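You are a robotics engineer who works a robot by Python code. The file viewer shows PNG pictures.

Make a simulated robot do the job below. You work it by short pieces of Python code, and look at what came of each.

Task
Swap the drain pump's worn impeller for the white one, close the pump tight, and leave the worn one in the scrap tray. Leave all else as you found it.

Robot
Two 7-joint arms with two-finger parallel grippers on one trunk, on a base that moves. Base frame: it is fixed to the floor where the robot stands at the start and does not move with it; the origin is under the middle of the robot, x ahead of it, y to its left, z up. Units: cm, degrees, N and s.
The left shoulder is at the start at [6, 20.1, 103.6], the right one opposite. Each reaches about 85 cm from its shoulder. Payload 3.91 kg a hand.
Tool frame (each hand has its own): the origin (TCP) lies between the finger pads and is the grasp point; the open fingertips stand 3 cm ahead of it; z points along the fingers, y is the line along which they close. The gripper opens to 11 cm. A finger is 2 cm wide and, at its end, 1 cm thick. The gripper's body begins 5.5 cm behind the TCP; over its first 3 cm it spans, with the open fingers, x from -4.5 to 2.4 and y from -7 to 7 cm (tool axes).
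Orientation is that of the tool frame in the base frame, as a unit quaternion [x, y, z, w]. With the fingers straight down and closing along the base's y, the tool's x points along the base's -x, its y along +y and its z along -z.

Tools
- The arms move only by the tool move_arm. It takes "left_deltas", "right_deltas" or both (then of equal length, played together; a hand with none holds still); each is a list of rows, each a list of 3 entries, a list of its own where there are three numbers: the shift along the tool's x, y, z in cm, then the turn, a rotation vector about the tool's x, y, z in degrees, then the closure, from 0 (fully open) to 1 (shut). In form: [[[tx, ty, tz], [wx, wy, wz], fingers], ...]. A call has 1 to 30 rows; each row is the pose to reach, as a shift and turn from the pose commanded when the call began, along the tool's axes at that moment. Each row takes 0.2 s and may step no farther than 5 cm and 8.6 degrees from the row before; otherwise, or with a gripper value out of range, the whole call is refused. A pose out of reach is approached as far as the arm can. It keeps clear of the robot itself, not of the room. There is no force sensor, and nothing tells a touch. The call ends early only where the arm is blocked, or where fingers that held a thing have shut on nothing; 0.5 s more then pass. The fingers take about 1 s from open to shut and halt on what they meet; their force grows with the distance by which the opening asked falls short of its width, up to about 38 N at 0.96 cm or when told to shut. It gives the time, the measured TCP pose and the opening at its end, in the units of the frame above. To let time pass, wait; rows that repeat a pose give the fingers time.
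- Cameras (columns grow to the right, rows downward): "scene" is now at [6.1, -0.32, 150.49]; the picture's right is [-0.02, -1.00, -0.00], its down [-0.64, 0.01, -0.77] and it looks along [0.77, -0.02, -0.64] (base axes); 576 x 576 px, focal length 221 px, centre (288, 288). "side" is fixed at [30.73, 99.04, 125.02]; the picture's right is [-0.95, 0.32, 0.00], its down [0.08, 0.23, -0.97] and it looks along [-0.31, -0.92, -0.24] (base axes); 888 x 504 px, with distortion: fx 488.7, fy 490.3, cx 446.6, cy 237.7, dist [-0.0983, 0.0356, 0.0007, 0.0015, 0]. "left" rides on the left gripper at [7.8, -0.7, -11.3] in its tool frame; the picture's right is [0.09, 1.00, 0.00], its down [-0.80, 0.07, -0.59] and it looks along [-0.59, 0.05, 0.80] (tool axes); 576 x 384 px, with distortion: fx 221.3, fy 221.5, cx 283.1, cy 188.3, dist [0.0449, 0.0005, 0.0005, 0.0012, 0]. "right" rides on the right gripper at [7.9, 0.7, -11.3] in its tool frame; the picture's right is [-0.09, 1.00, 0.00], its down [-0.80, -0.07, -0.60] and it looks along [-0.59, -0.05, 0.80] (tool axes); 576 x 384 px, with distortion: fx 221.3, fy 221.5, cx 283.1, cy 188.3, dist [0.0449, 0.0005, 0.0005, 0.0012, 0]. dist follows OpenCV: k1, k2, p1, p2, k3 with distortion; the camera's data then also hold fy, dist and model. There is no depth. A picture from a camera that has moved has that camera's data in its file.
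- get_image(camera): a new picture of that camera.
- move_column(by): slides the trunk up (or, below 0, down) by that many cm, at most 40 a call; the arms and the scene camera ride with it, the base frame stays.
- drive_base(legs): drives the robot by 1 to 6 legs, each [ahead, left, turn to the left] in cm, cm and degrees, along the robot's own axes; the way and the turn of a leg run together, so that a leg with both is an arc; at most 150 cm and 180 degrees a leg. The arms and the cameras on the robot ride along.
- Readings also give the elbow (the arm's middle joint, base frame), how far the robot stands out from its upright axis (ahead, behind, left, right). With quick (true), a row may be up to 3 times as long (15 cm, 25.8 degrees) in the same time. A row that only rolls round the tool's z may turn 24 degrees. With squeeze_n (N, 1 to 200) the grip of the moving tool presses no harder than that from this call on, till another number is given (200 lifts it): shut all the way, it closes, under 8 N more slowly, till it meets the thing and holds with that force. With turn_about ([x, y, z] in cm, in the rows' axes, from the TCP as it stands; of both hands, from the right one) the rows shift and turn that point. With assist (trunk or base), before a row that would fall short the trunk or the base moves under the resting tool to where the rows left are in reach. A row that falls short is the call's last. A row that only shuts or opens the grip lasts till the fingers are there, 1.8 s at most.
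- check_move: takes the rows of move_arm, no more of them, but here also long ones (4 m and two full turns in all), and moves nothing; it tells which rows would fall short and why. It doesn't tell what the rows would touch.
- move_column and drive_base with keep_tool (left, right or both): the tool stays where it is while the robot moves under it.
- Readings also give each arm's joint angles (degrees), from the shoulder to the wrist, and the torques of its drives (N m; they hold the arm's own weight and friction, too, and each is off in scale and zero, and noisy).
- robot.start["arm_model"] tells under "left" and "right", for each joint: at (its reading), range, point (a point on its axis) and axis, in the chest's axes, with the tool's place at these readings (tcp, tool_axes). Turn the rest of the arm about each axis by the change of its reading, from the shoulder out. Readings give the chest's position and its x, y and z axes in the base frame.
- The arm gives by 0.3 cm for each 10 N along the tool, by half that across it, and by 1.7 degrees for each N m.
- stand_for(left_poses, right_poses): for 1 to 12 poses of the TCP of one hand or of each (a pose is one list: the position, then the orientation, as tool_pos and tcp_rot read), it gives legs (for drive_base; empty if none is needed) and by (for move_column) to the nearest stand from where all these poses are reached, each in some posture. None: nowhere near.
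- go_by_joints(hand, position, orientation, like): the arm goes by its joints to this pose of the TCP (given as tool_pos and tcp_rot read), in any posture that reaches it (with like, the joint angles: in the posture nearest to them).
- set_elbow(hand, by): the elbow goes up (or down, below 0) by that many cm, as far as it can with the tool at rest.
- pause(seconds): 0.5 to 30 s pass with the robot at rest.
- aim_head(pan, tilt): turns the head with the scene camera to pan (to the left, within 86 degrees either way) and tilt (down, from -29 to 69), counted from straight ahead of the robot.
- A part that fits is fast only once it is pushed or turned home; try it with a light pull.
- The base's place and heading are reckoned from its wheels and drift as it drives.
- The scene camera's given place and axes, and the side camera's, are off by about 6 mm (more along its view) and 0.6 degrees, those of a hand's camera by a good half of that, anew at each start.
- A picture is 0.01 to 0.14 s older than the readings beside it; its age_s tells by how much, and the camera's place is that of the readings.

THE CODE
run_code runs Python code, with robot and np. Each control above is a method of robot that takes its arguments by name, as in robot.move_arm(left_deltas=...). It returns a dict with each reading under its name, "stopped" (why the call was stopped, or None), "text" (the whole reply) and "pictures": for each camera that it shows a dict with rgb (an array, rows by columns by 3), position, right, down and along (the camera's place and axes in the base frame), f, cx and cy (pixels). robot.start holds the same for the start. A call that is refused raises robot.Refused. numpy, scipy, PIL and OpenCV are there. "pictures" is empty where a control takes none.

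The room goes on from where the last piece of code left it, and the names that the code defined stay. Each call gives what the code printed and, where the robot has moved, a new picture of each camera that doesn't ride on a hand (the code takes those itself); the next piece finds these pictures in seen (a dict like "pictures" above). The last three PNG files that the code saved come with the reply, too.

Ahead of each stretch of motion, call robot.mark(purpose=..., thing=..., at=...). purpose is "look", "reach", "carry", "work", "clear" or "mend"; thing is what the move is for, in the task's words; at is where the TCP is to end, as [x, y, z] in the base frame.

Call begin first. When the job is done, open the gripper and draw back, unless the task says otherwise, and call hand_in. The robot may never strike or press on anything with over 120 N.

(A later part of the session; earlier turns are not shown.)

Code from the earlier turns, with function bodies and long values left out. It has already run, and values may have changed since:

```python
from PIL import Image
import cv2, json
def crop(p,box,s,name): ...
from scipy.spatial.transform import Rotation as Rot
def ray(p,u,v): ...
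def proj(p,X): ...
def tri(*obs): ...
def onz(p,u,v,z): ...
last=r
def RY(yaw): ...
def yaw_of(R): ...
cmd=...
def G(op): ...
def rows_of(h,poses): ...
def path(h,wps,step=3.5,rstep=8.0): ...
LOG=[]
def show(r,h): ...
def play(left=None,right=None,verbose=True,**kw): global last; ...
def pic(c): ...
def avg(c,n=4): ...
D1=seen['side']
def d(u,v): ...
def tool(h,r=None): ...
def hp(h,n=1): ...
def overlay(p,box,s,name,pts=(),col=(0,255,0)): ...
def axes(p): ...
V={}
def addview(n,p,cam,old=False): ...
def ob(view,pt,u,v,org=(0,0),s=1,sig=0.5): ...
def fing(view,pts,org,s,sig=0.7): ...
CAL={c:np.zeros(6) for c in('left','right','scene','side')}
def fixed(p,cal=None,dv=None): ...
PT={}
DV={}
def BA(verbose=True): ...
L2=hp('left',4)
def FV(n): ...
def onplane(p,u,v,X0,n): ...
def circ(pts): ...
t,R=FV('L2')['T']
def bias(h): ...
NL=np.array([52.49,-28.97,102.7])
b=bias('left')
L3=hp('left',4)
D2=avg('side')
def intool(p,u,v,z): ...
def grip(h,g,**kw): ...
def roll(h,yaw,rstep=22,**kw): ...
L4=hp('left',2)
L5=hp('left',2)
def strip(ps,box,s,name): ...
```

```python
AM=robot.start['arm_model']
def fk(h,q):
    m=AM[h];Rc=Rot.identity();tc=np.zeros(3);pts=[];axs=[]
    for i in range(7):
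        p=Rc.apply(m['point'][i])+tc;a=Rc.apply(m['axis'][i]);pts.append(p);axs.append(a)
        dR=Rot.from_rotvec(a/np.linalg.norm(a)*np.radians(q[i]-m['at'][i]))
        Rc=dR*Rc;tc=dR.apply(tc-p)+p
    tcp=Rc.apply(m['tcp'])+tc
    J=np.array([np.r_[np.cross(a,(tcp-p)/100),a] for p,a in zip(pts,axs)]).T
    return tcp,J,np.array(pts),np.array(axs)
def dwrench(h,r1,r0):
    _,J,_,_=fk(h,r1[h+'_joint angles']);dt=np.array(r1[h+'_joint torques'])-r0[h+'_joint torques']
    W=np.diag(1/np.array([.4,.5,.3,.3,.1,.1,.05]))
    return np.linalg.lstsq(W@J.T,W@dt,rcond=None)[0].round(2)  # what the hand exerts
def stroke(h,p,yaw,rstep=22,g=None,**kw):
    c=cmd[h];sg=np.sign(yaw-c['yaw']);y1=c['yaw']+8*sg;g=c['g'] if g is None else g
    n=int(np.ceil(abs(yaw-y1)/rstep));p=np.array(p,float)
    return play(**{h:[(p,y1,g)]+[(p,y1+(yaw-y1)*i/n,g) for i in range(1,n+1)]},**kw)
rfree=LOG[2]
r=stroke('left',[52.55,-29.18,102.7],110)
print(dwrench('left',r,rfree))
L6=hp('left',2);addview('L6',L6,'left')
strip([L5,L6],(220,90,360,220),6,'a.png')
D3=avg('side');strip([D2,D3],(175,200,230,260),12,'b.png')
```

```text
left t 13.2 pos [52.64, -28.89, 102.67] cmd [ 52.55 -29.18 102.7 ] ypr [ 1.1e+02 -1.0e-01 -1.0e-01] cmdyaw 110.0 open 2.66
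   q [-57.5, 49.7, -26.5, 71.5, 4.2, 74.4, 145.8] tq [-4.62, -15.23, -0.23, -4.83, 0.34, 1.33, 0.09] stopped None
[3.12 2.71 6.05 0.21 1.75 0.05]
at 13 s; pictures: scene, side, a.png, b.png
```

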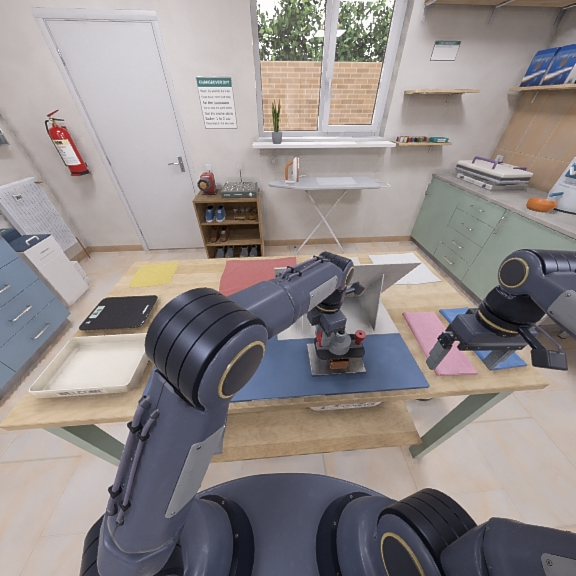

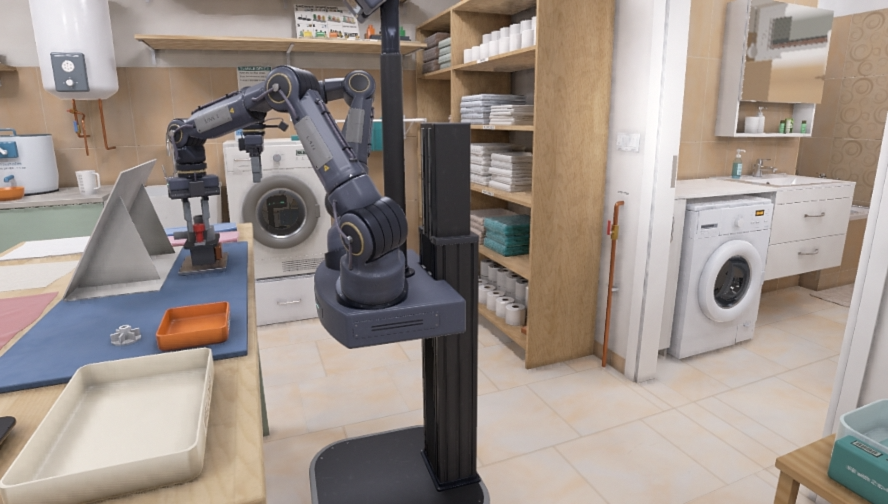

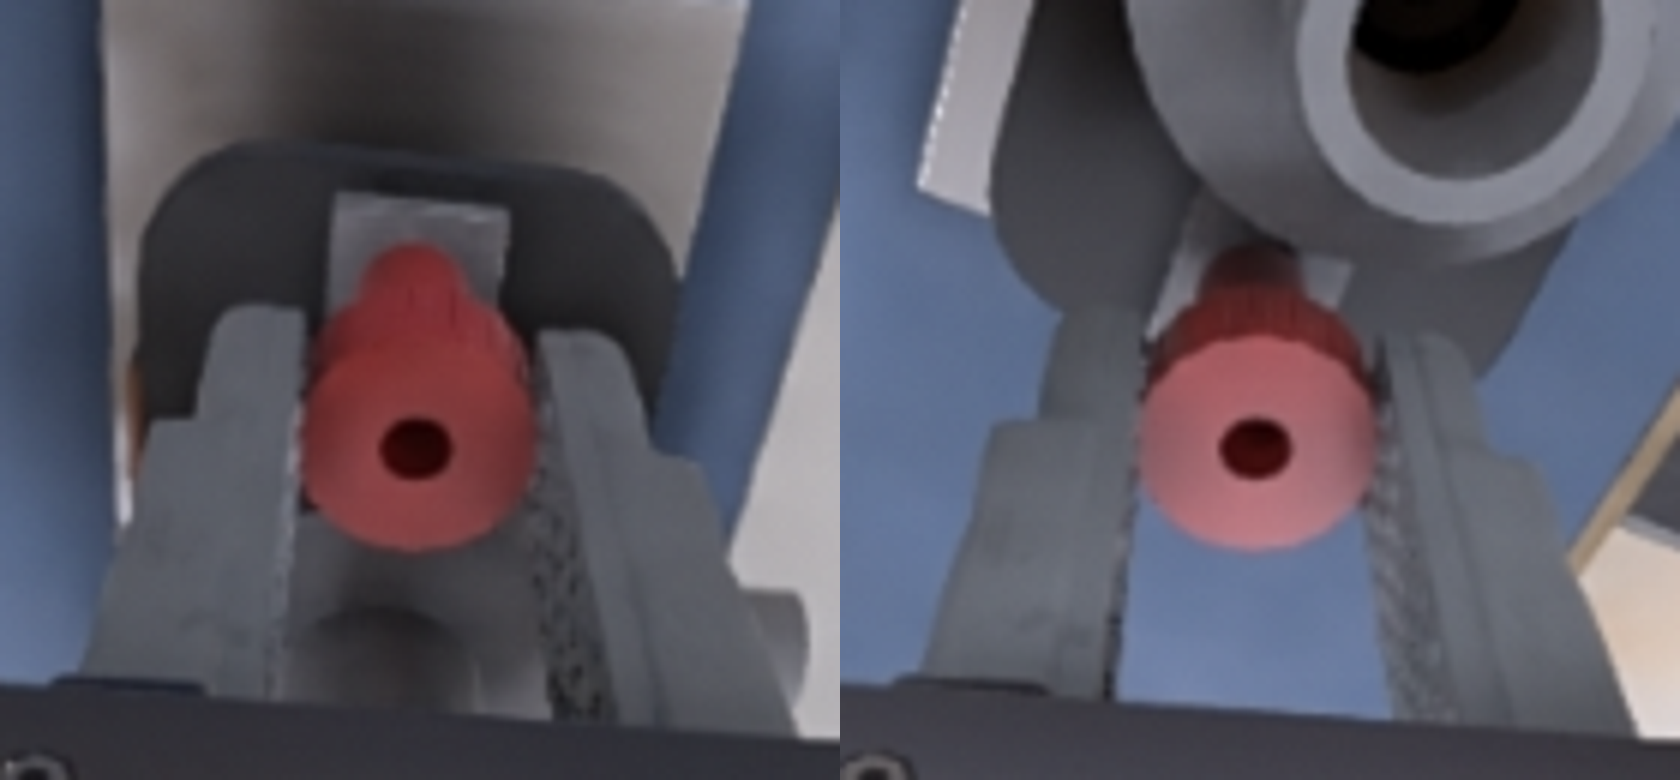

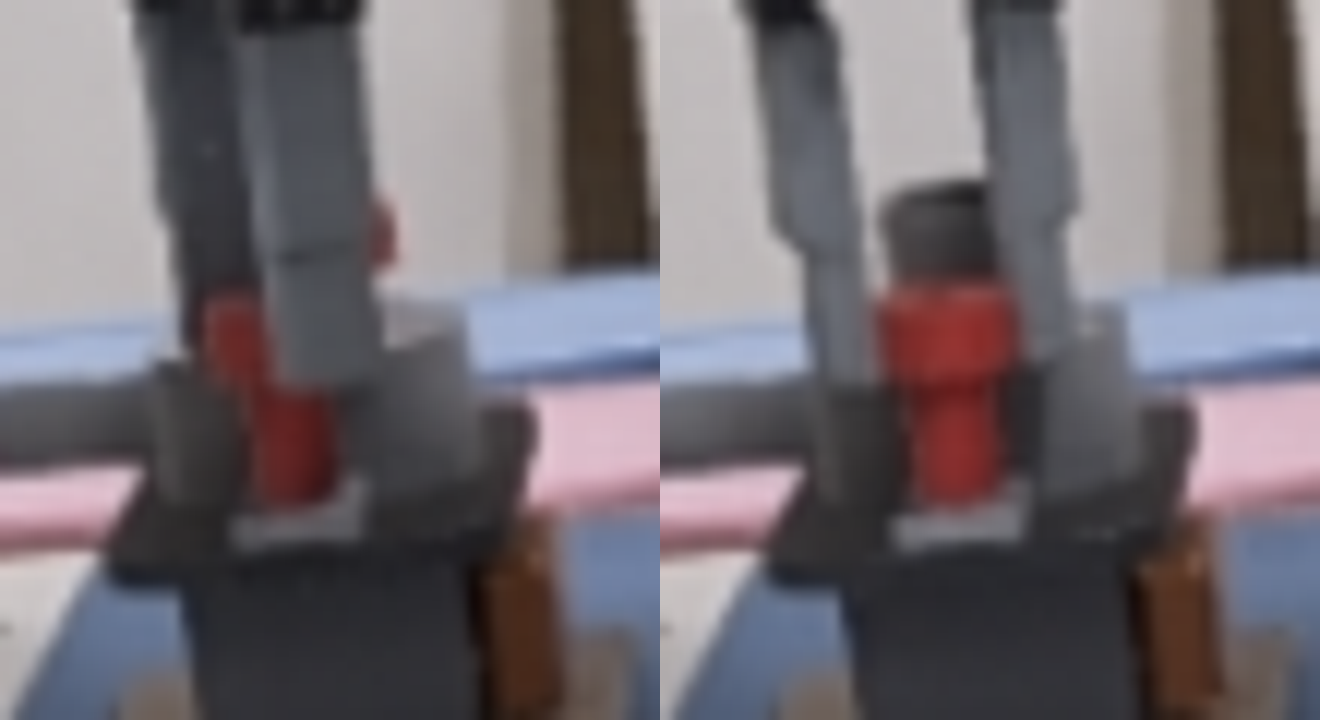

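```python
def rewind(h,yaw,op=3.7):
    c=cmd[h];p=c['p'].copy();y0=c['yaw'];n=int(np.ceil(abs(yaw-y0)/23.5))
    return play(**{h:[(p,y0,G(op))]+[(p,y0+(yaw-y0)*i/n,G(op)) for i in range(1,n+1)]})
r0=rewind('left',-155)
L7=hp('left',2);addview('L7',L7,'left')
grip('left',1.0)
r=stroke('left',[52.58,-29.18,103.0],130)
print(dwrench('left',r,rfree))
L8=hp('left',2);addview('L8',L8,'left')
strip([L7,L8],(220,90,360,220),6,'a.png')
D4=avg('side');strip([D3,D4],(175,200,230,260),12,'b.png')
```

```text
left t 16.7 pos [52.58, -29.1, 102.76] cmd [ 52.55 -29.18 102.7 ] ypr [-155.3    0.4    0. ] cmdyaw -155.0 open 3.68
   q [-25.8, 51.1, 31.6, 71.1, -36.9, 82.5, -93.6] tq [-4.34, -14.48, 3.67, -4.31, 0.12, -0.06, 0.1] stopped None
left t 17.7 pos [52.59, -29.05, 102.76] cmd [ 52.55 -29.18 102.7 ] ypr [-1.552e+02  3.000e-01 -1.000e-01] cmdyaw -155.0 open 2.68
   q [-25.8, 51.1, 31.6, 71.0, -36.8, 82.5, -93.6] tq [-3.89, -14.55, 3.57, -4.22, 0.11, 0.56, 0.07] stopped None
left t 20.9 pos [52.31, -28.79, 102.83] cmd [ 52.58 -29.18 103.  ] ypr [129.9   0.2   0.2] cmdyaw 130.0 open 2.68
   q [-59.4, 50.5, -30.2, 71.3, 7.0, 75.3, 163.9] tq [-4.04, -15.77, -0.22, -7.6, 0.57, -0.63, 0.07] stopped None
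[10.55 -2.14  6.58 -0.15  1.8   0.04]
at 21 s; pictures: scene, side, a.png, b.png
```

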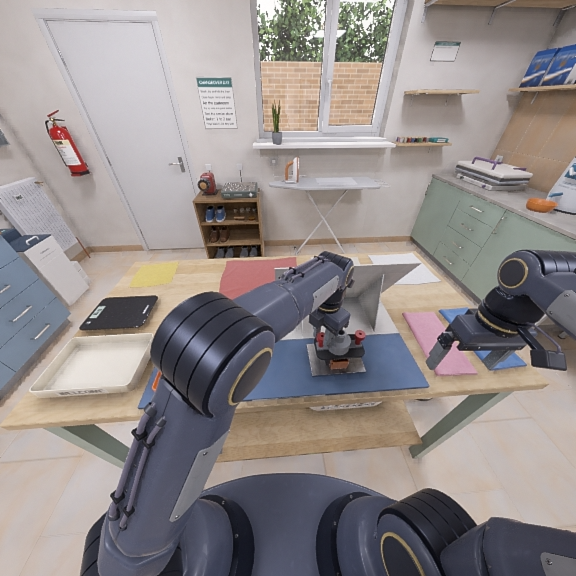

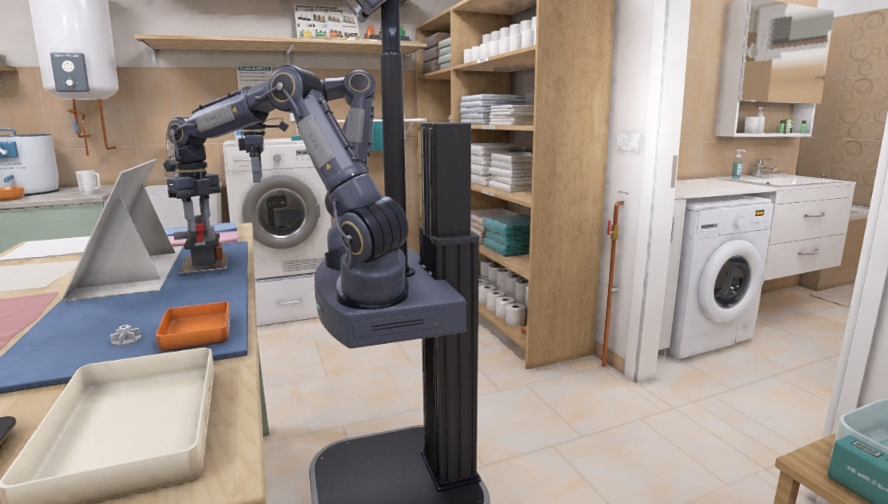

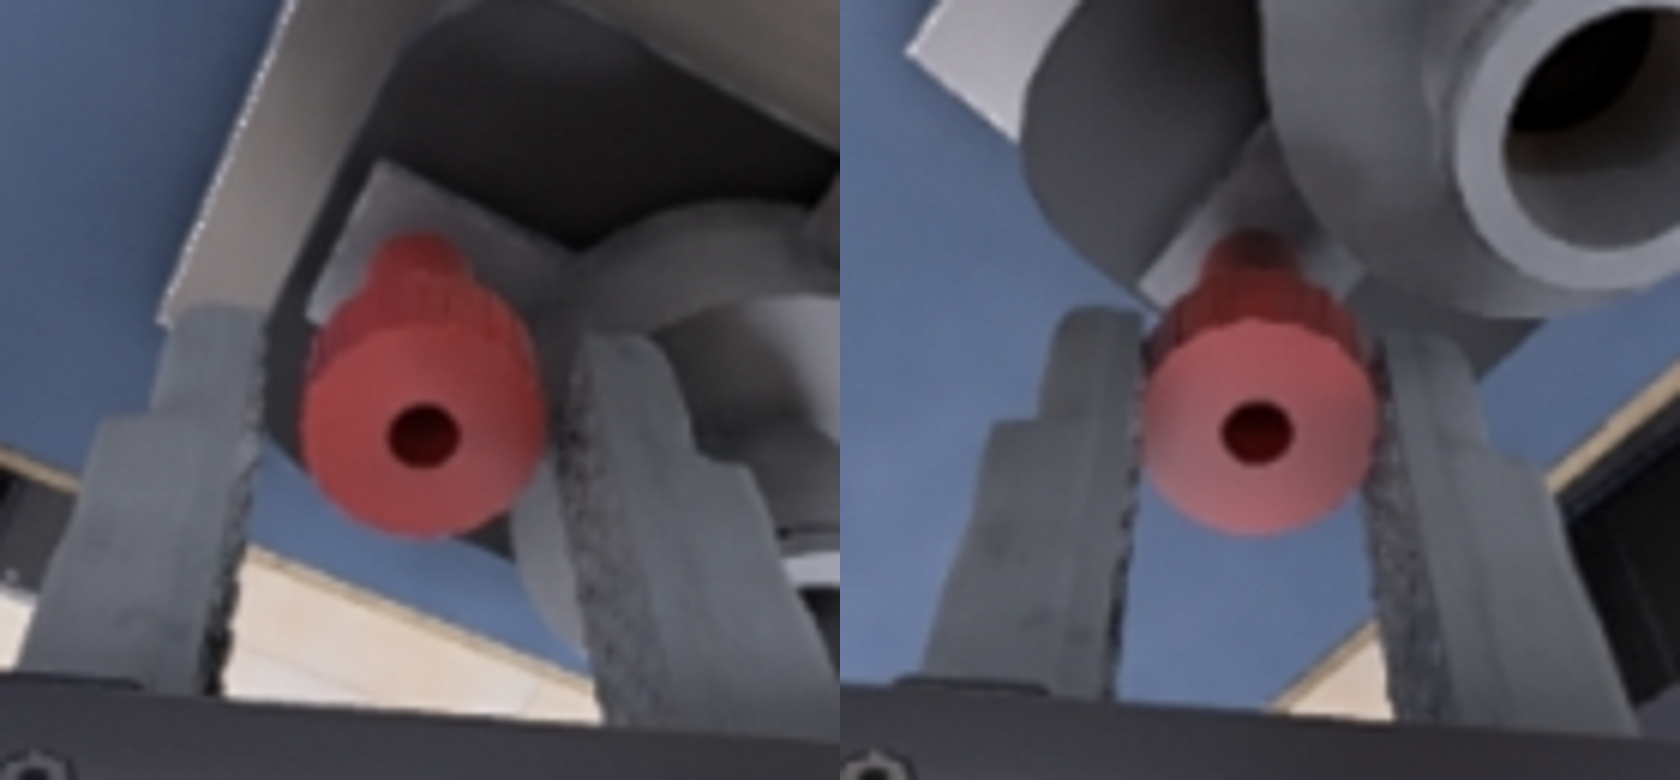

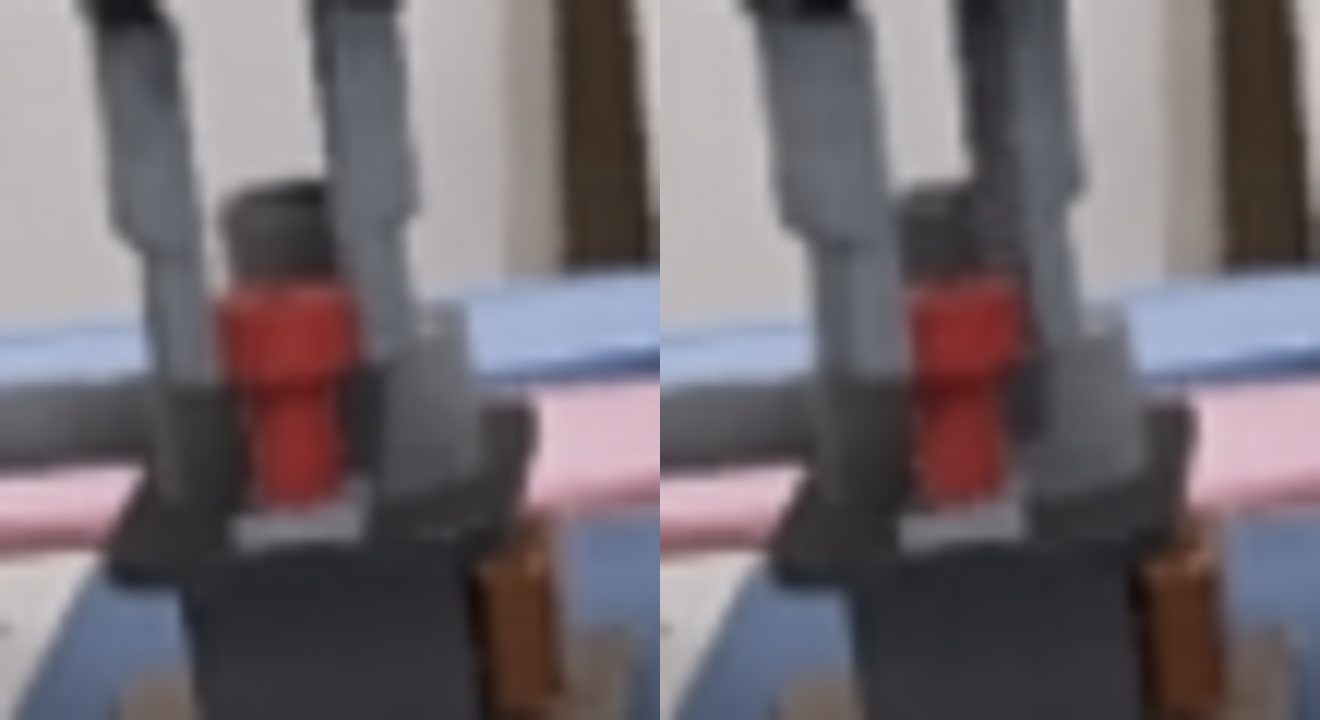

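```python
def rewind(h,yaw,p1=None,op=3.7):
    c=cmd[h];p=c['p'].copy();y0=c['yaw'];s=[(p,y0,G(op))]
    if p1 is not None:
        y0=y0+8*np.sign(yaw-y0);p=np.array(p1,float);s.append((p,y0,G(op)))
    n=int(np.ceil(abs(yaw-y0)/23.5))
    return play(**{h:s+[(p,y0+(yaw-y0)*i/n,G(op)) for i in range(1,n+1)]})
r0=rewind('left',-155,[52.55,-29.12,102.7])
L7=hp('left',2)
rg=grip('left',1.0)
r=stroke('left',[52.55,-29.12,103.1],130)
print(dwrench('left',r,rfree))
L8=hp('left',2)
strip([L7,L8],(220,90,360,220),6,'a.png')
D5=avg('side');strip([D4,D5],(175,200,230,260),12,'b.png')
```

```text
left t 24.8 pos [52.28, -28.93, 102.65] cmd [ 52.55 -29.12 102.7 ] ypr [-155.3    0.2    0.2] cmdyaw -155.0 open 3.66
   q [-26.1, 50.8, 30.9, 71.3, -36.5, 82.3, -93.6] tq [-4.44, -14.63, 3.66, -4.64, 0.08, -0.03, 0.1] stopped None
left t 25.6 pos [52.49, -28.99, 102.69] cmd [ 52.55 -29.12 102.7 ] ypr [-155.2    0.     0.2] cmdyaw -155.0 open 2.62
   q [-26.1, 50.8, 30.9, 71.2, -36.5, 82.3, -93.7] tq [-3.83, -14.54, 3.58, -4.15, 0.07, 0.54, 0.08] stopped None
left t 28.8 pos [52.32, -28.92, 103.0] cmd [ 52.55 -29.12 103.1 ] ypr [129.8  -0.3   0. ] cmdyaw 130.0 open 2.61
   q [-59.9, 50.3, -30.7, 71.6, 7.4, 74.8, 163.5] tq [-4.42, -15.2, -0.67, -6.07, 0.12, 0.71, 0.13] stopped None
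[6.86 0.4  7.21 0.5  1.88 0.09]
at 29 s; pictures: scene, side, a.png, b.png
```

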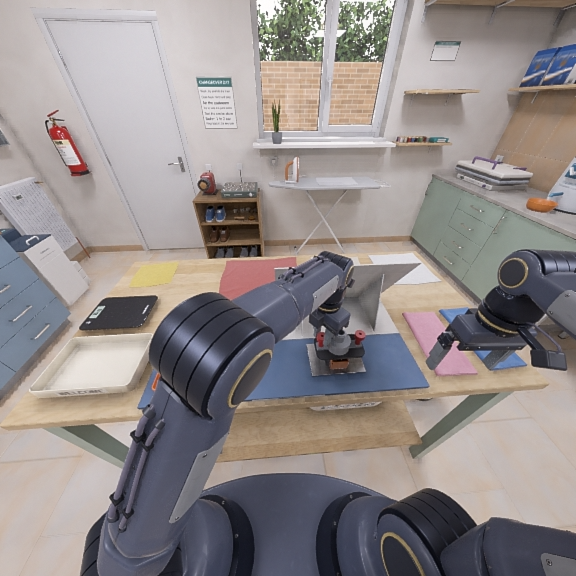

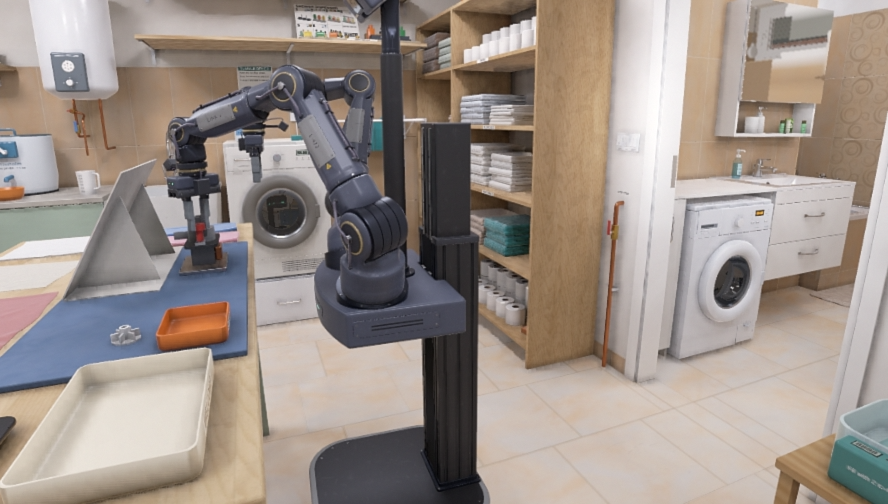

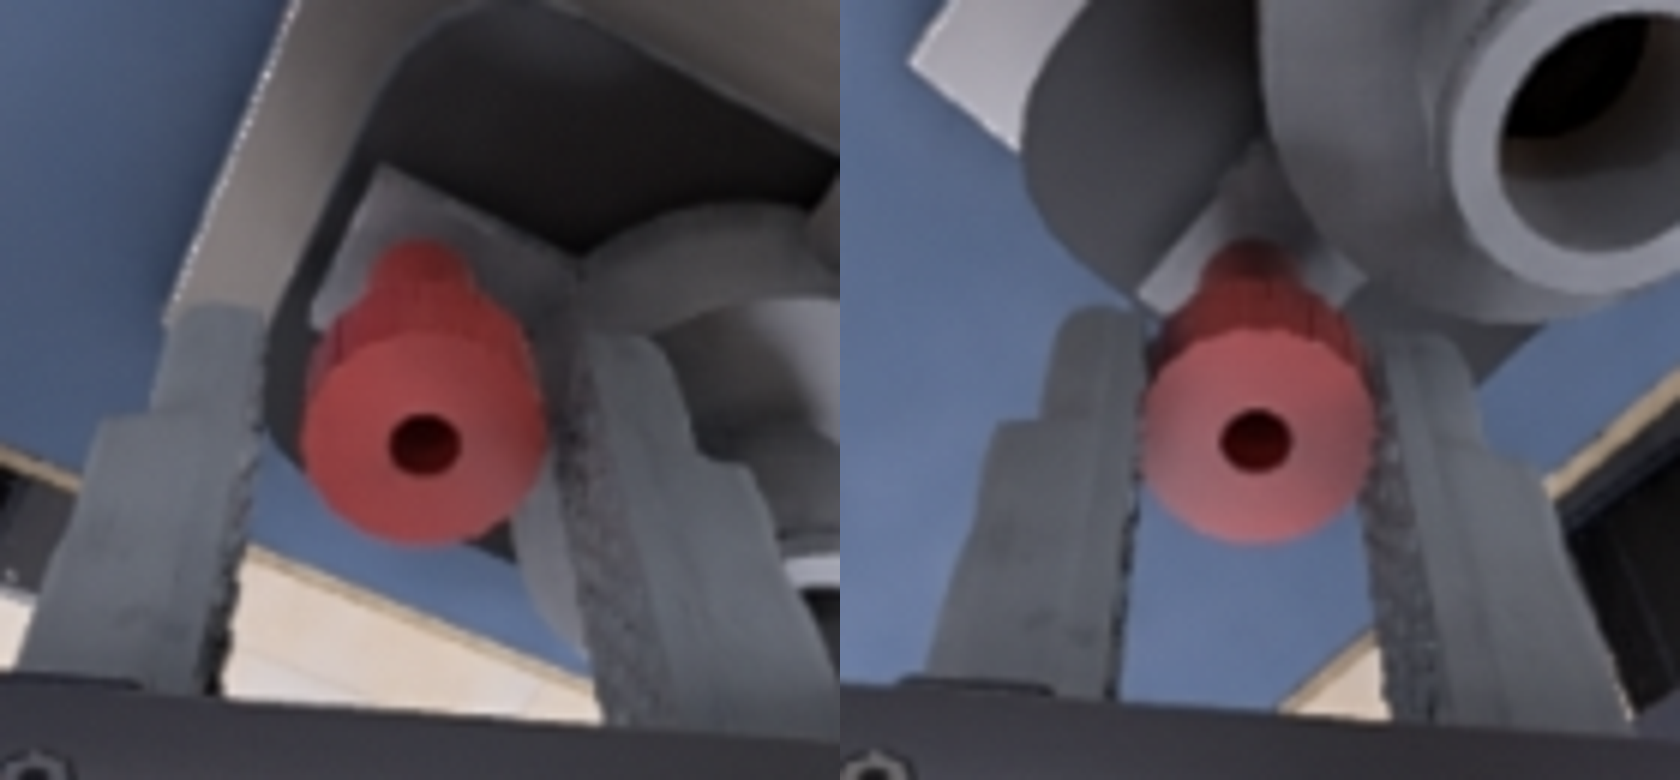

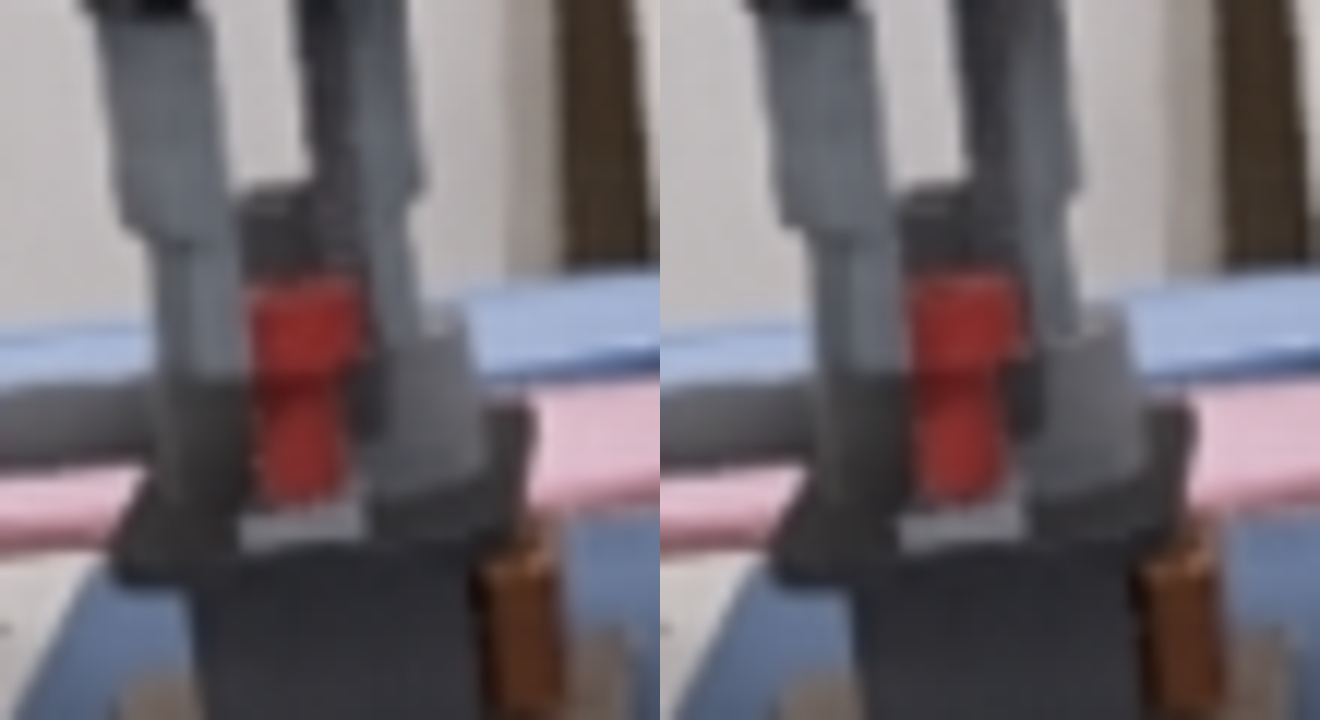

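```python
def shift(a,b,box):
    A=cv2.cvtColor(a['rgb'],cv2.COLOR_RGB2GRAY).astype(np.float32);B=cv2.cvtColor(b['rgb'],cv2.COLOR_RGB2GRAY).astype(np.float32)
    W=np.array([[1,0,box[0]],[0,1,box[1]]],np.float32)
    cc,W=cv2.findTransformECC(A[box[1]:box[3],box[0]:box[2]],B,W,cv2.MOTION_TRANSLATION,(3,100,1e-6),None,1)
    return (W[:,2]-box[:2]).round(2),round(cc,3)
print(shift(D4,D5,(175,172,215,222)),shift(D4,D5,(180,245,225,272)))
def redprof(p,c0,c1,r0,r1):
    a=p['rgb'][r0:r1,c0:c1].astype(float);m=(a[...,0]-(a[...,1]+a[...,2])/2).clip(0).mean(1);return m
for n,p in(('D1',D1),('D3',D3),('D4',D4),('D5',D5)):
    m=redprof(p,197,202,218,248);print(n,m.round().astype(int),(m*np.arange(218,248)).sum()/m.sum())
print([ (r['right_tool_pos']) for r in LOG])
```

```text
(array([-0.1 , -0.26]), 0.996) (array([ 0.01, -0.  ]), 0.999)
D1 [ 2  2  2  5 14 33 56 70 76 77 77 76 75 72 69 67 67 67 67 66 64 61 56 43
 24  7  0  0  0  0] 231.89083172147005
D3 [ 1  1  2  5 14 35 60 79 89 94 95 93 86 77 70 70 75 80 82 83 82 79 71 51
 26  6  0  0  0  0] 232.06779548472778
D4 [ 1  1  2  6 18 37 58 75 85 89 89 85 78 67 61 62 67 71 75 76 76 73 63 42
 19  4  0  0  0  0] 231.84498149357717
D5 [ 0  0  2 10 27 50 67 78 85 87 86 82 74 67 65 68 74 79 81 81 80 74 60 36
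 14  1  0  0  0  0] 231.60791871058163
[[38.93, -54.81, 111.33], [38.92, -54.8, 111.33], [38.93, -54.81, 111.33], [38.97, -54.85, 111.32], [38.98, -54.89, 111.3], [39.09, -54.97, 111.33], [39.08, -54.93, 111.34], [39.07, -54.94, 111.34], [39.06, -54.95, 111.34], [39.07, -54.93, 111.35], [39.08, -54.95, 111.34], [39.09, -54.94, 111.34]]
at 29 s; pictures: none, as the robot has not moved
```

```python
turnL=830;zc=102.7;Dp=D5
for k in range(1):
    zc+=0.1
    rewind('left',-155,[52.53,-29.08,zc]);La=hp('left',2)
    grip('left',1.0)
    r=stroke('left',[52.53,-29.08,zc+0.42],130);turnL+=285
    Dn=avg('side');sh=shift(Dp,Dn,(175,172,215,222));print(turnL,sh,dwrench('left',r,rfree))
    Lb=hp('left',2)
    strip([La,Lb],(220,90,360,220),6,'a.png');strip([Dp,Dn],(175,200,230,260),12,'b.png');Dp=Dn
```

```text
left t 32.5 pos [52.35, -28.79, 102.8] cmd [ 52.53 -29.08 102.8 ] ypr [-1.553e+02  0.000e+00  1.000e-01] cmdyaw -155.0 open 3.72
   q [-25.3, 50.8, 32.0, 71.5, -37.1, 82.4, -93.4] tq [-4.16, -14.69, 3.74, -4.35, 0.15, -0.06, 0.11] stopped None
left t 33.5 pos [52.37, -28.89, 102.84] cmd [ 52.53 -29.08 102.8 ] ypr [-155.     0.2   -0.3] cmdyaw -155.0 open 2.68
   q [-25.4, 50.8, 32.0, 71.6, -37.1, 82.1, -93.3] tq [-3.52, -14.89, 3.56, -3.68, 0.14, 0.67, 0.07] stopped None
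left t 36.7 pos [52.43, -28.83, 102.85] cmd [ 52.53 -29.08 103.22] ypr [ 1.299e+02  2.000e-01 -1.000e-01] cmdyaw 130.0 open 2.68
   q [-59.1, 50.2, -29.5, 71.4, 6.6, 75.1, 164.1] tq [-4.07, -17.71, -1.24, -8.5, 0.01, 0.27, 0.1] stopped None
1115 (array([-0.03,  0.17]), 0.997) [11.37 -0.87 12.79  0.59  2.38  0.06]
at 37 s; pictures: scene, side, a.png, b.png
```

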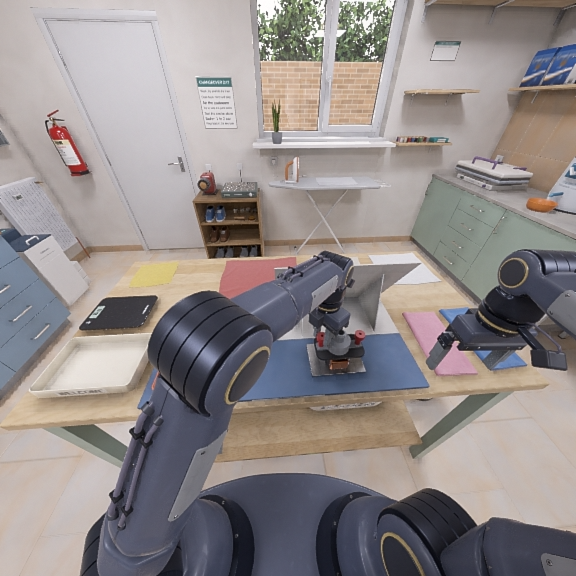

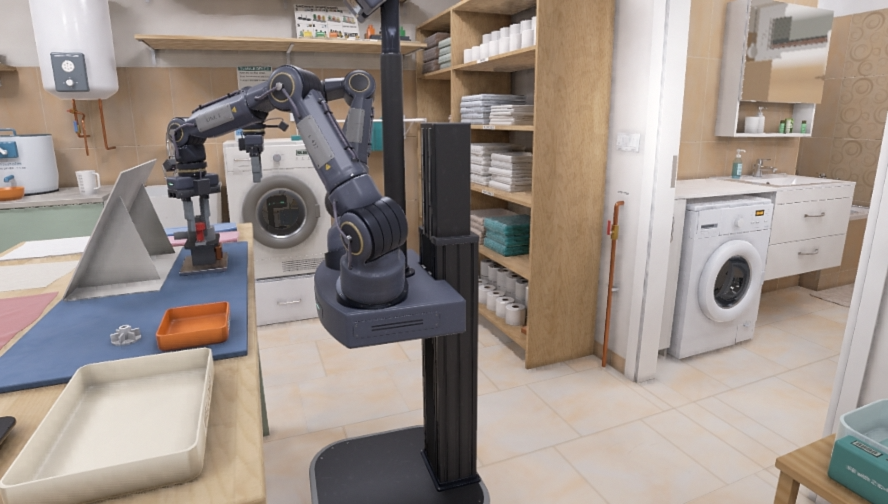

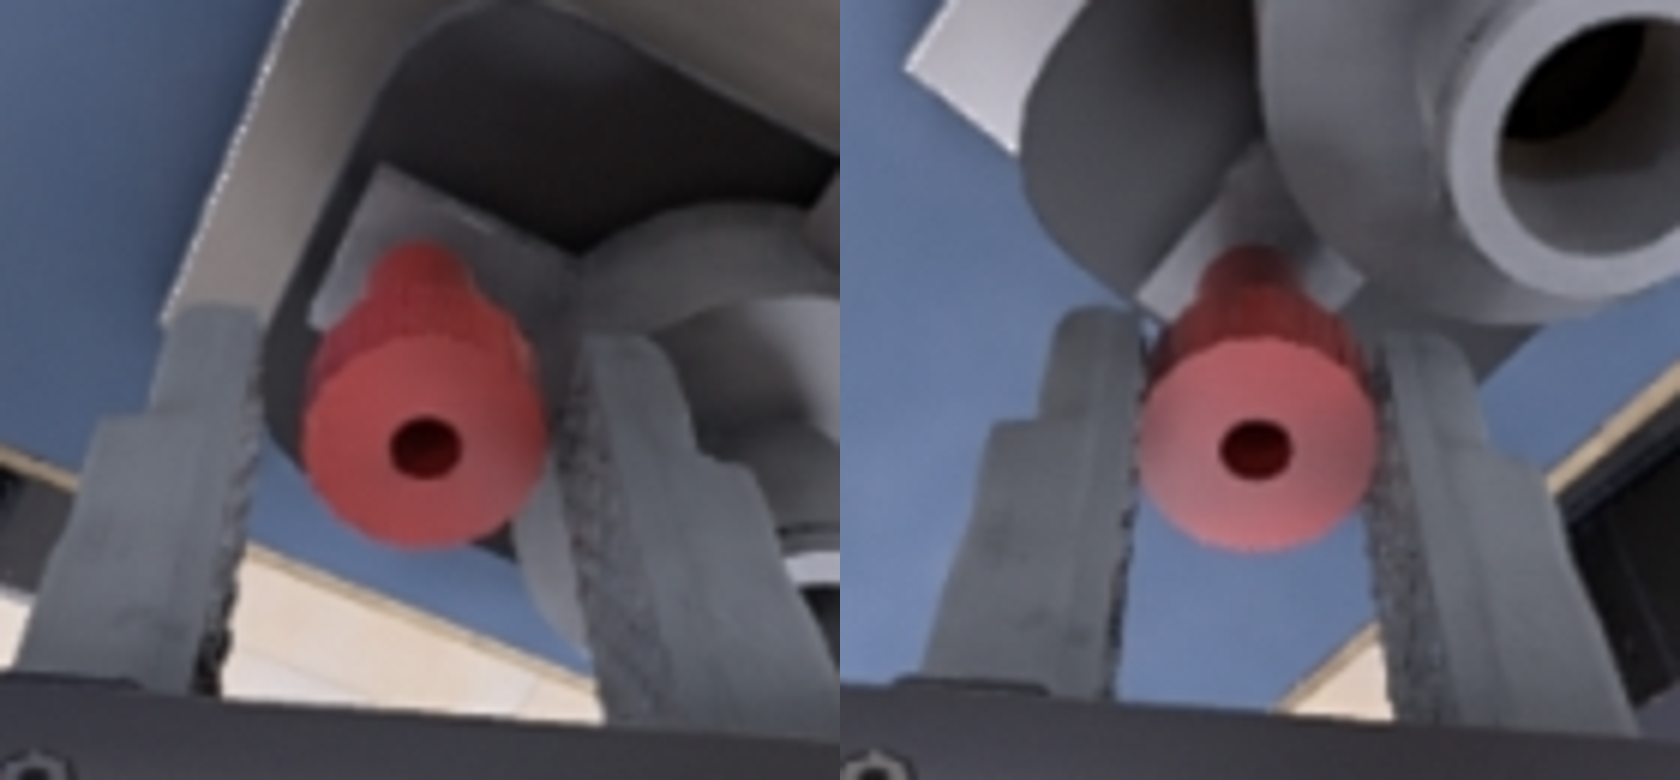

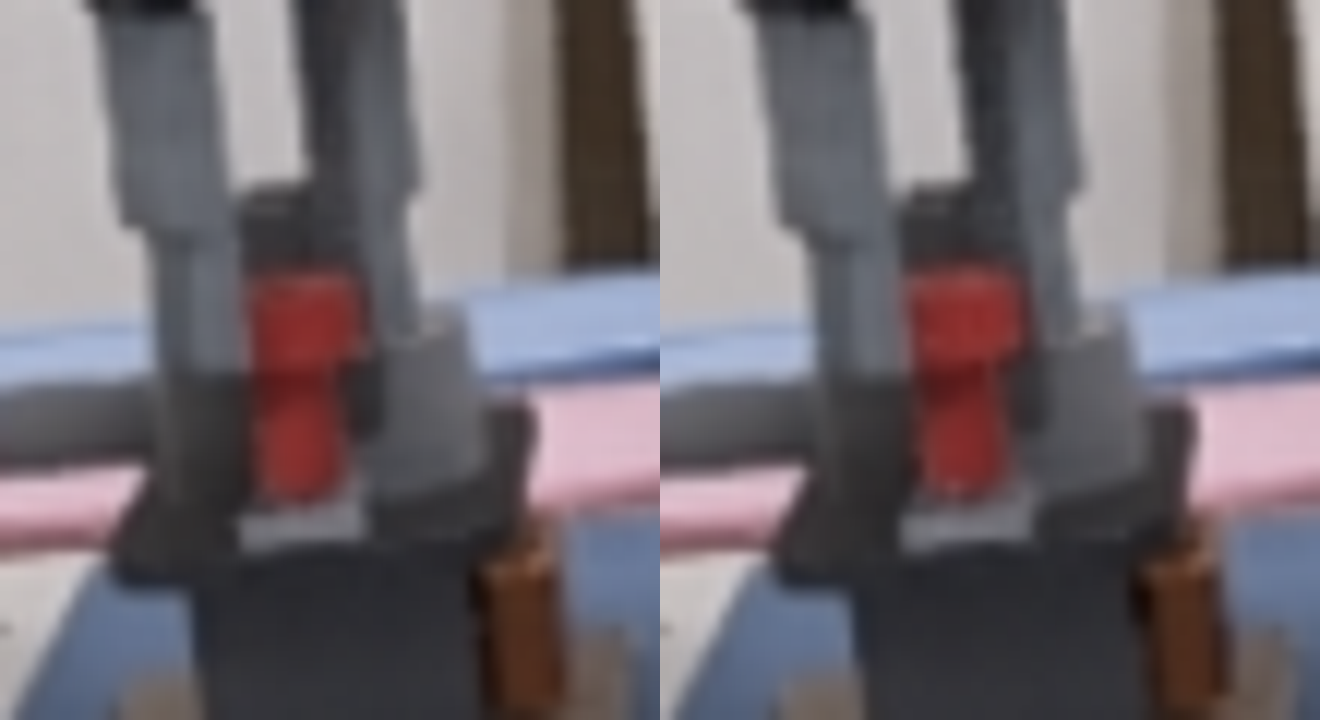

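```python
def nutrow(p):
    m=redprof(p,197,202,214,248);return round((m*np.arange(214,248)).sum()/m.sum(),2)
print(nutrow(D5),nutrow(Dp))
for k in range(2):
    zc+=0.13
    rewind('left',-155,[52.56,-29.08,zc]);La=hp('left',2)
    grip('left',1.0)
    r=stroke('left',[52.53,-29.08,zc+0.35],130);turnL+=285
    Dn=avg('side');sh=shift(Dp,Dn,(175,172,215,222));w=dwrench('left',r,rfree);print(turnL,sh,w,nutrow(Dn))
    Lb=hp('left',2);rise=nutrow(Dp)-nutrow(Dn)
    strip([La,Lb],(220,90,360,220),6,'a.png');strip([Dp,Dn],(175,200,230,260),12,'b.png');Dp=Dn
    if rise>0.65 or w[2]<5: break
```

```text
231.55 230.87
left t 40.4 pos [52.53, -28.88, 103.1] cmd [ 52.56 -29.08 102.93] ypr [-155.3    0.2    0.2] cmdyaw -155.0 open 3.66
   q [-25.2, 51.1, 32.8, 70.8, -37.6, 83.4, -93.4] tq [-3.91, -14.12, 4.05, -4.91, 0.03, 0.11, 0.07] stopped None
left t 41.1 pos [52.5, -28.92, 103.02] cmd [ 52.56 -29.08 102.93] ypr [-154.9    0.3    0.2] cmdyaw -155.0 open 2.61
   q [-25.3, 51.1, 32.6, 70.8, -37.5, 83.3, -93.0] tq [-3.65, -14.46, 3.79, -4.25, 0.16, 0.6, 0.06] stopped None
left t 44.3 pos [52.47, -29.01, 103.1] cmd [ 52.53 -29.08 103.28] ypr [ 1.301e+02 -1.000e-01 -0.000e+00] cmdyaw 130.0 open 2.6
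   q [-58.9, 49.9, -29.0, 71.1, 6.1, 75.2, 164.7] tq [-3.81, -17.31, -0.74, -7.22, 0.03, 0.85, 0.07] stopped None
1400 (array([-0.41, -0.84]), 0.992) [ 8.55  0.99 11.31  0.51  2.32  0.02] 230.75
left t 47.8 pos [52.5, -28.77, 103.17] cmd [ 52.56 -29.08 103.06] ypr [-154.9    0.2    0.3] cmdyaw -155.0 open 3.73
   q [-25.1, 51.3, 33.3, 70.7, -38.1, 83.6, -92.7] tq [-4.23, -14.12, 3.81, -4.77, 0.16, 0.02, 0.11] stopped None
left t 48.6 pos [52.52, -28.77, 103.19] cmd [ 52.56 -29.08 103.06] ypr [-154.9    0.2    0.3] cmdyaw -155.0 open 2.71
   q [-25.1, 51.3, 33.2, 70.6, -38.0, 83.8, -92.7] tq [-4.2, -14.36, 4.02, -4.58, 0.13, 0.02, 0.06] stopped None
left t 51.8 pos [52.33, -28.89, 103.43] cmd [ 52.53 -29.08 103.41] ypr [ 1.301e+02 -1.000e-01  2.000e-01] cmdyaw 130.0 open 2.71
   q [-58.7, 49.7, -28.3, 70.8, 5.2, 75.8, 165.2] tq [-3.17, -13.44, 0.03, -5.45, 0.06, 0.08, 0.02] stopped None
1685 (array([ 0.37, -1.48]), 0.989) [ 9.62 -1.32  2.17  0.48  1.93 -0.01] 229.25
at 52 s; pictures: scene, side, a.png, b.png
```

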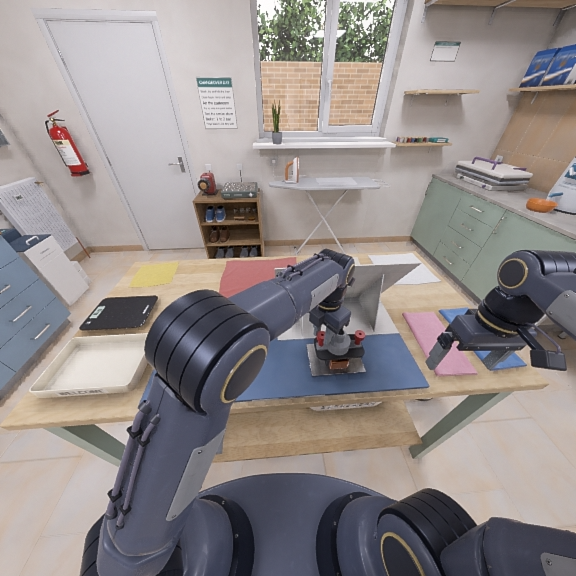

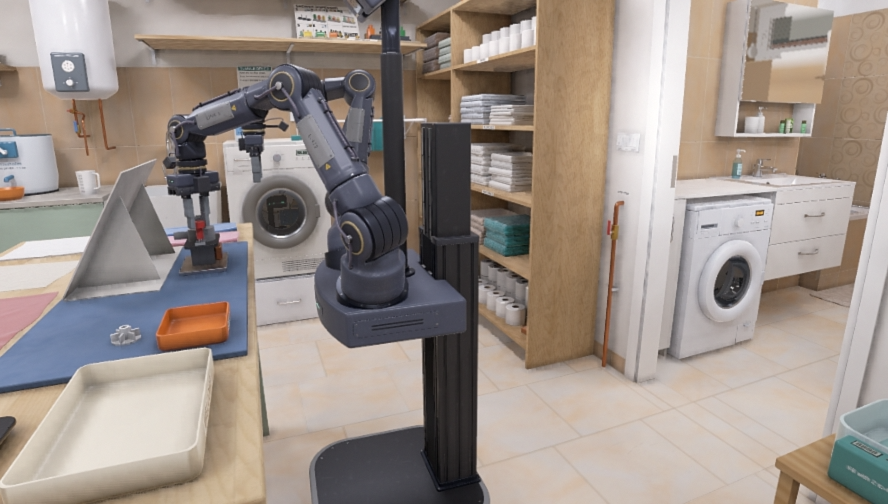

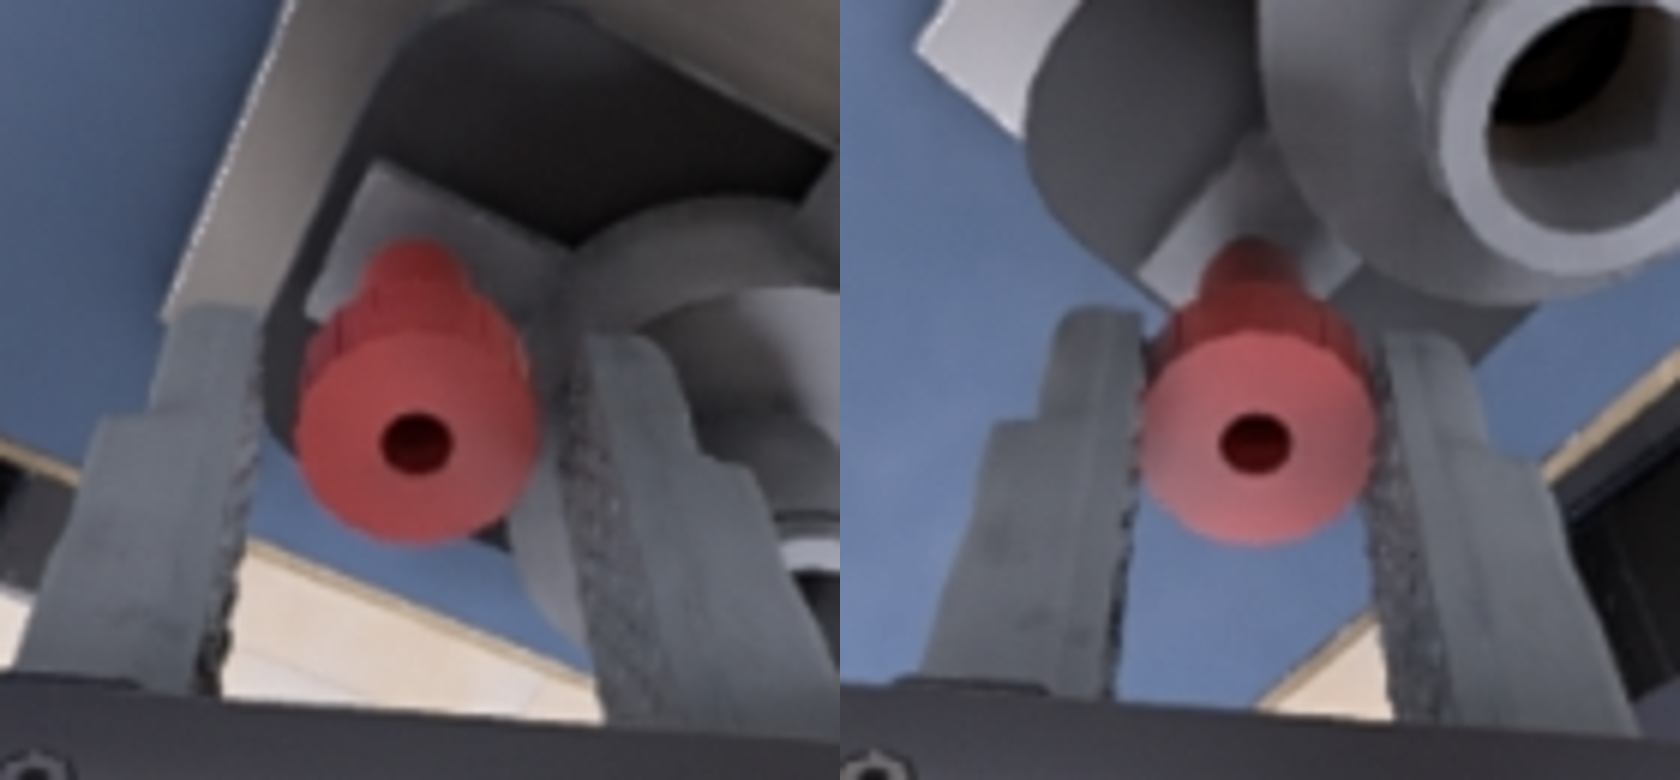

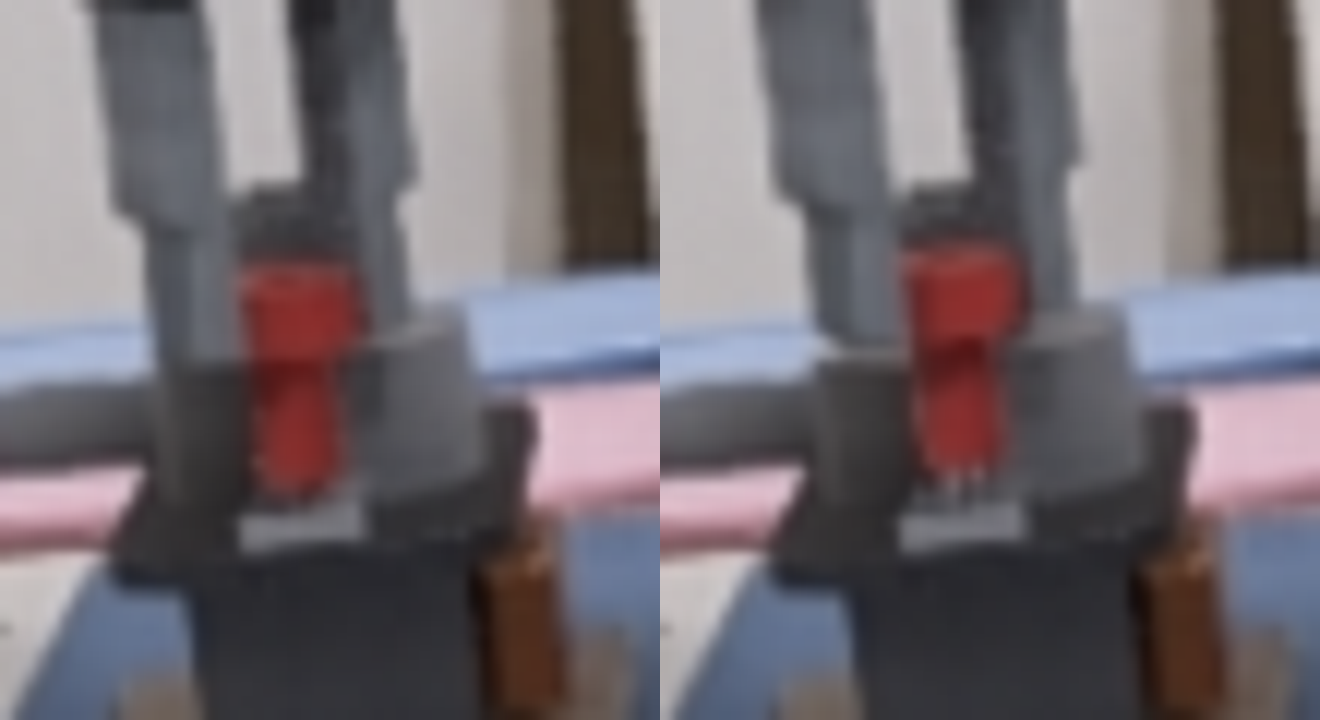

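```python
freeL130=last
def smooth(h,wps,yaw=None,g=None,step=3.0,rstep=8.0,ywin=(0,1),gwin=(0,1),cut=0.3,nmin=1):
    """rounded polyline through wps; yaw and grip change over the given windows of the way"""
    c=cmd[h];P=[c['p'].copy()]+[np.array(w,float) for w in wps];Q=[P[0]]
    for a,b,d in zip(P,P[1:],P[2:]):
        l=min(np.linalg.norm(b-a),np.linalg.norm(d-b))*cut
        u=b+(a-b)/np.linalg.norm(a-b)*l;v=b+(d-b)/np.linalg.norm(d-b)*l
        Q+=[(1-t)**2*u+2*t*(1-t)*b+t*t*v for t in np.linspace(0,1,9)]
    Q=np.array(Q+[P[-1]]);s=np.r_[0,np.cumsum(np.linalg.norm(np.diff(Q,axis=0),axis=1))]
    y1=c['yaw'] if yaw is None else yaw;g1=c['g'] if g is None else g
    n=max(nmin,int(np.ceil(max(1.3*s[-1]/step,abs(y1-c['yaw'])/rstep/(ywin[1]-ywin[0])))))
    out=[]
    for i in range(1,n+1):
        t=i/n;e=0.4*t+0.6*(3*t*t-2*t**3)
        w=lambda win:float(np.clip((t-win[0])/(win[1]-win[0]),0,1))
        out.append((np.array([np.interp(e*s[-1],s,Q[:,k]) for k in range(3)]),c['yaw']+(y1-c['yaw'])*w(ywin),c['g']+(g1-c['g'])*w(gwin)))
    return out
robot.mark(purpose="carry",thing="left red nut of the pump",at=[52,-18,94.9])
r=play(left=smooth('left',[(52.53,-29.08,106.5),(52,-18,104.5),(52,-18,96.2)],yaw=40,step=2.5,ywin=(0.1,1)))
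L9=hp('left',3);addview('L9',L9,'left')
overlay(fixed(L9),(0,0,576,384),2.5,'a.png',[PT[n] for n in PT])
D9=avg('side');S9=avg('scene');addview('S9',S9,'scene')
overlay(fixed(dict(D9,cam='side')),(150,195,250,305),10,'b.png',[(52,-17.8,88.6)])
```

```text
left t 55.0 pos [51.8, -17.87, 96.28] cmd [ 52.  -18.   96.2] ypr [40.  0. -0.] cmdyaw 40.0 open 2.71
   q [-39.1, 38.5, -11.2, 94.0, -12.1, 58.6, 76.9] tq [-3.73, -11.01, 1.2, -5.27, 0.2, 0.1, 0.11] stopped None
Traceback (most recent call last):
  File "code20", line 22, in <module>
    overlay(fixed(L9),(0,0,576,384),2.5,'a.png',[PT[n] for n in PT])
    ~~~~~~~^^^^^^^^^^^^^^^^^^^^^^^^^^^^^^^^^^^^^^^^^^^^^^^^^^^^^^^^^
  File "code8", line 14, in overlay
    cv2.circle(im,(int(round((u-box[0])*s)),int(round((v-box[1])*s))),2,col,-1)
    ~~~~~~~~~~^^^^^^^^^^^^^^^^^^^^^^^^^^^^^^^^^^^^^^^^^^^^^^^^^^^^^^^^^^^^^^^^^
cv2.error: OpenCV(4.12.0) :-1: error: (-5:Bad argument) in function 'circle'
> Overload resolution failed:
>  - Can't parse 'center'. Sequence item with index 0 has a wrong type
>  - Can't parse 'center'. Sequence item with index 0 has a wrong type
at 55 s; pictures: scene, side
```

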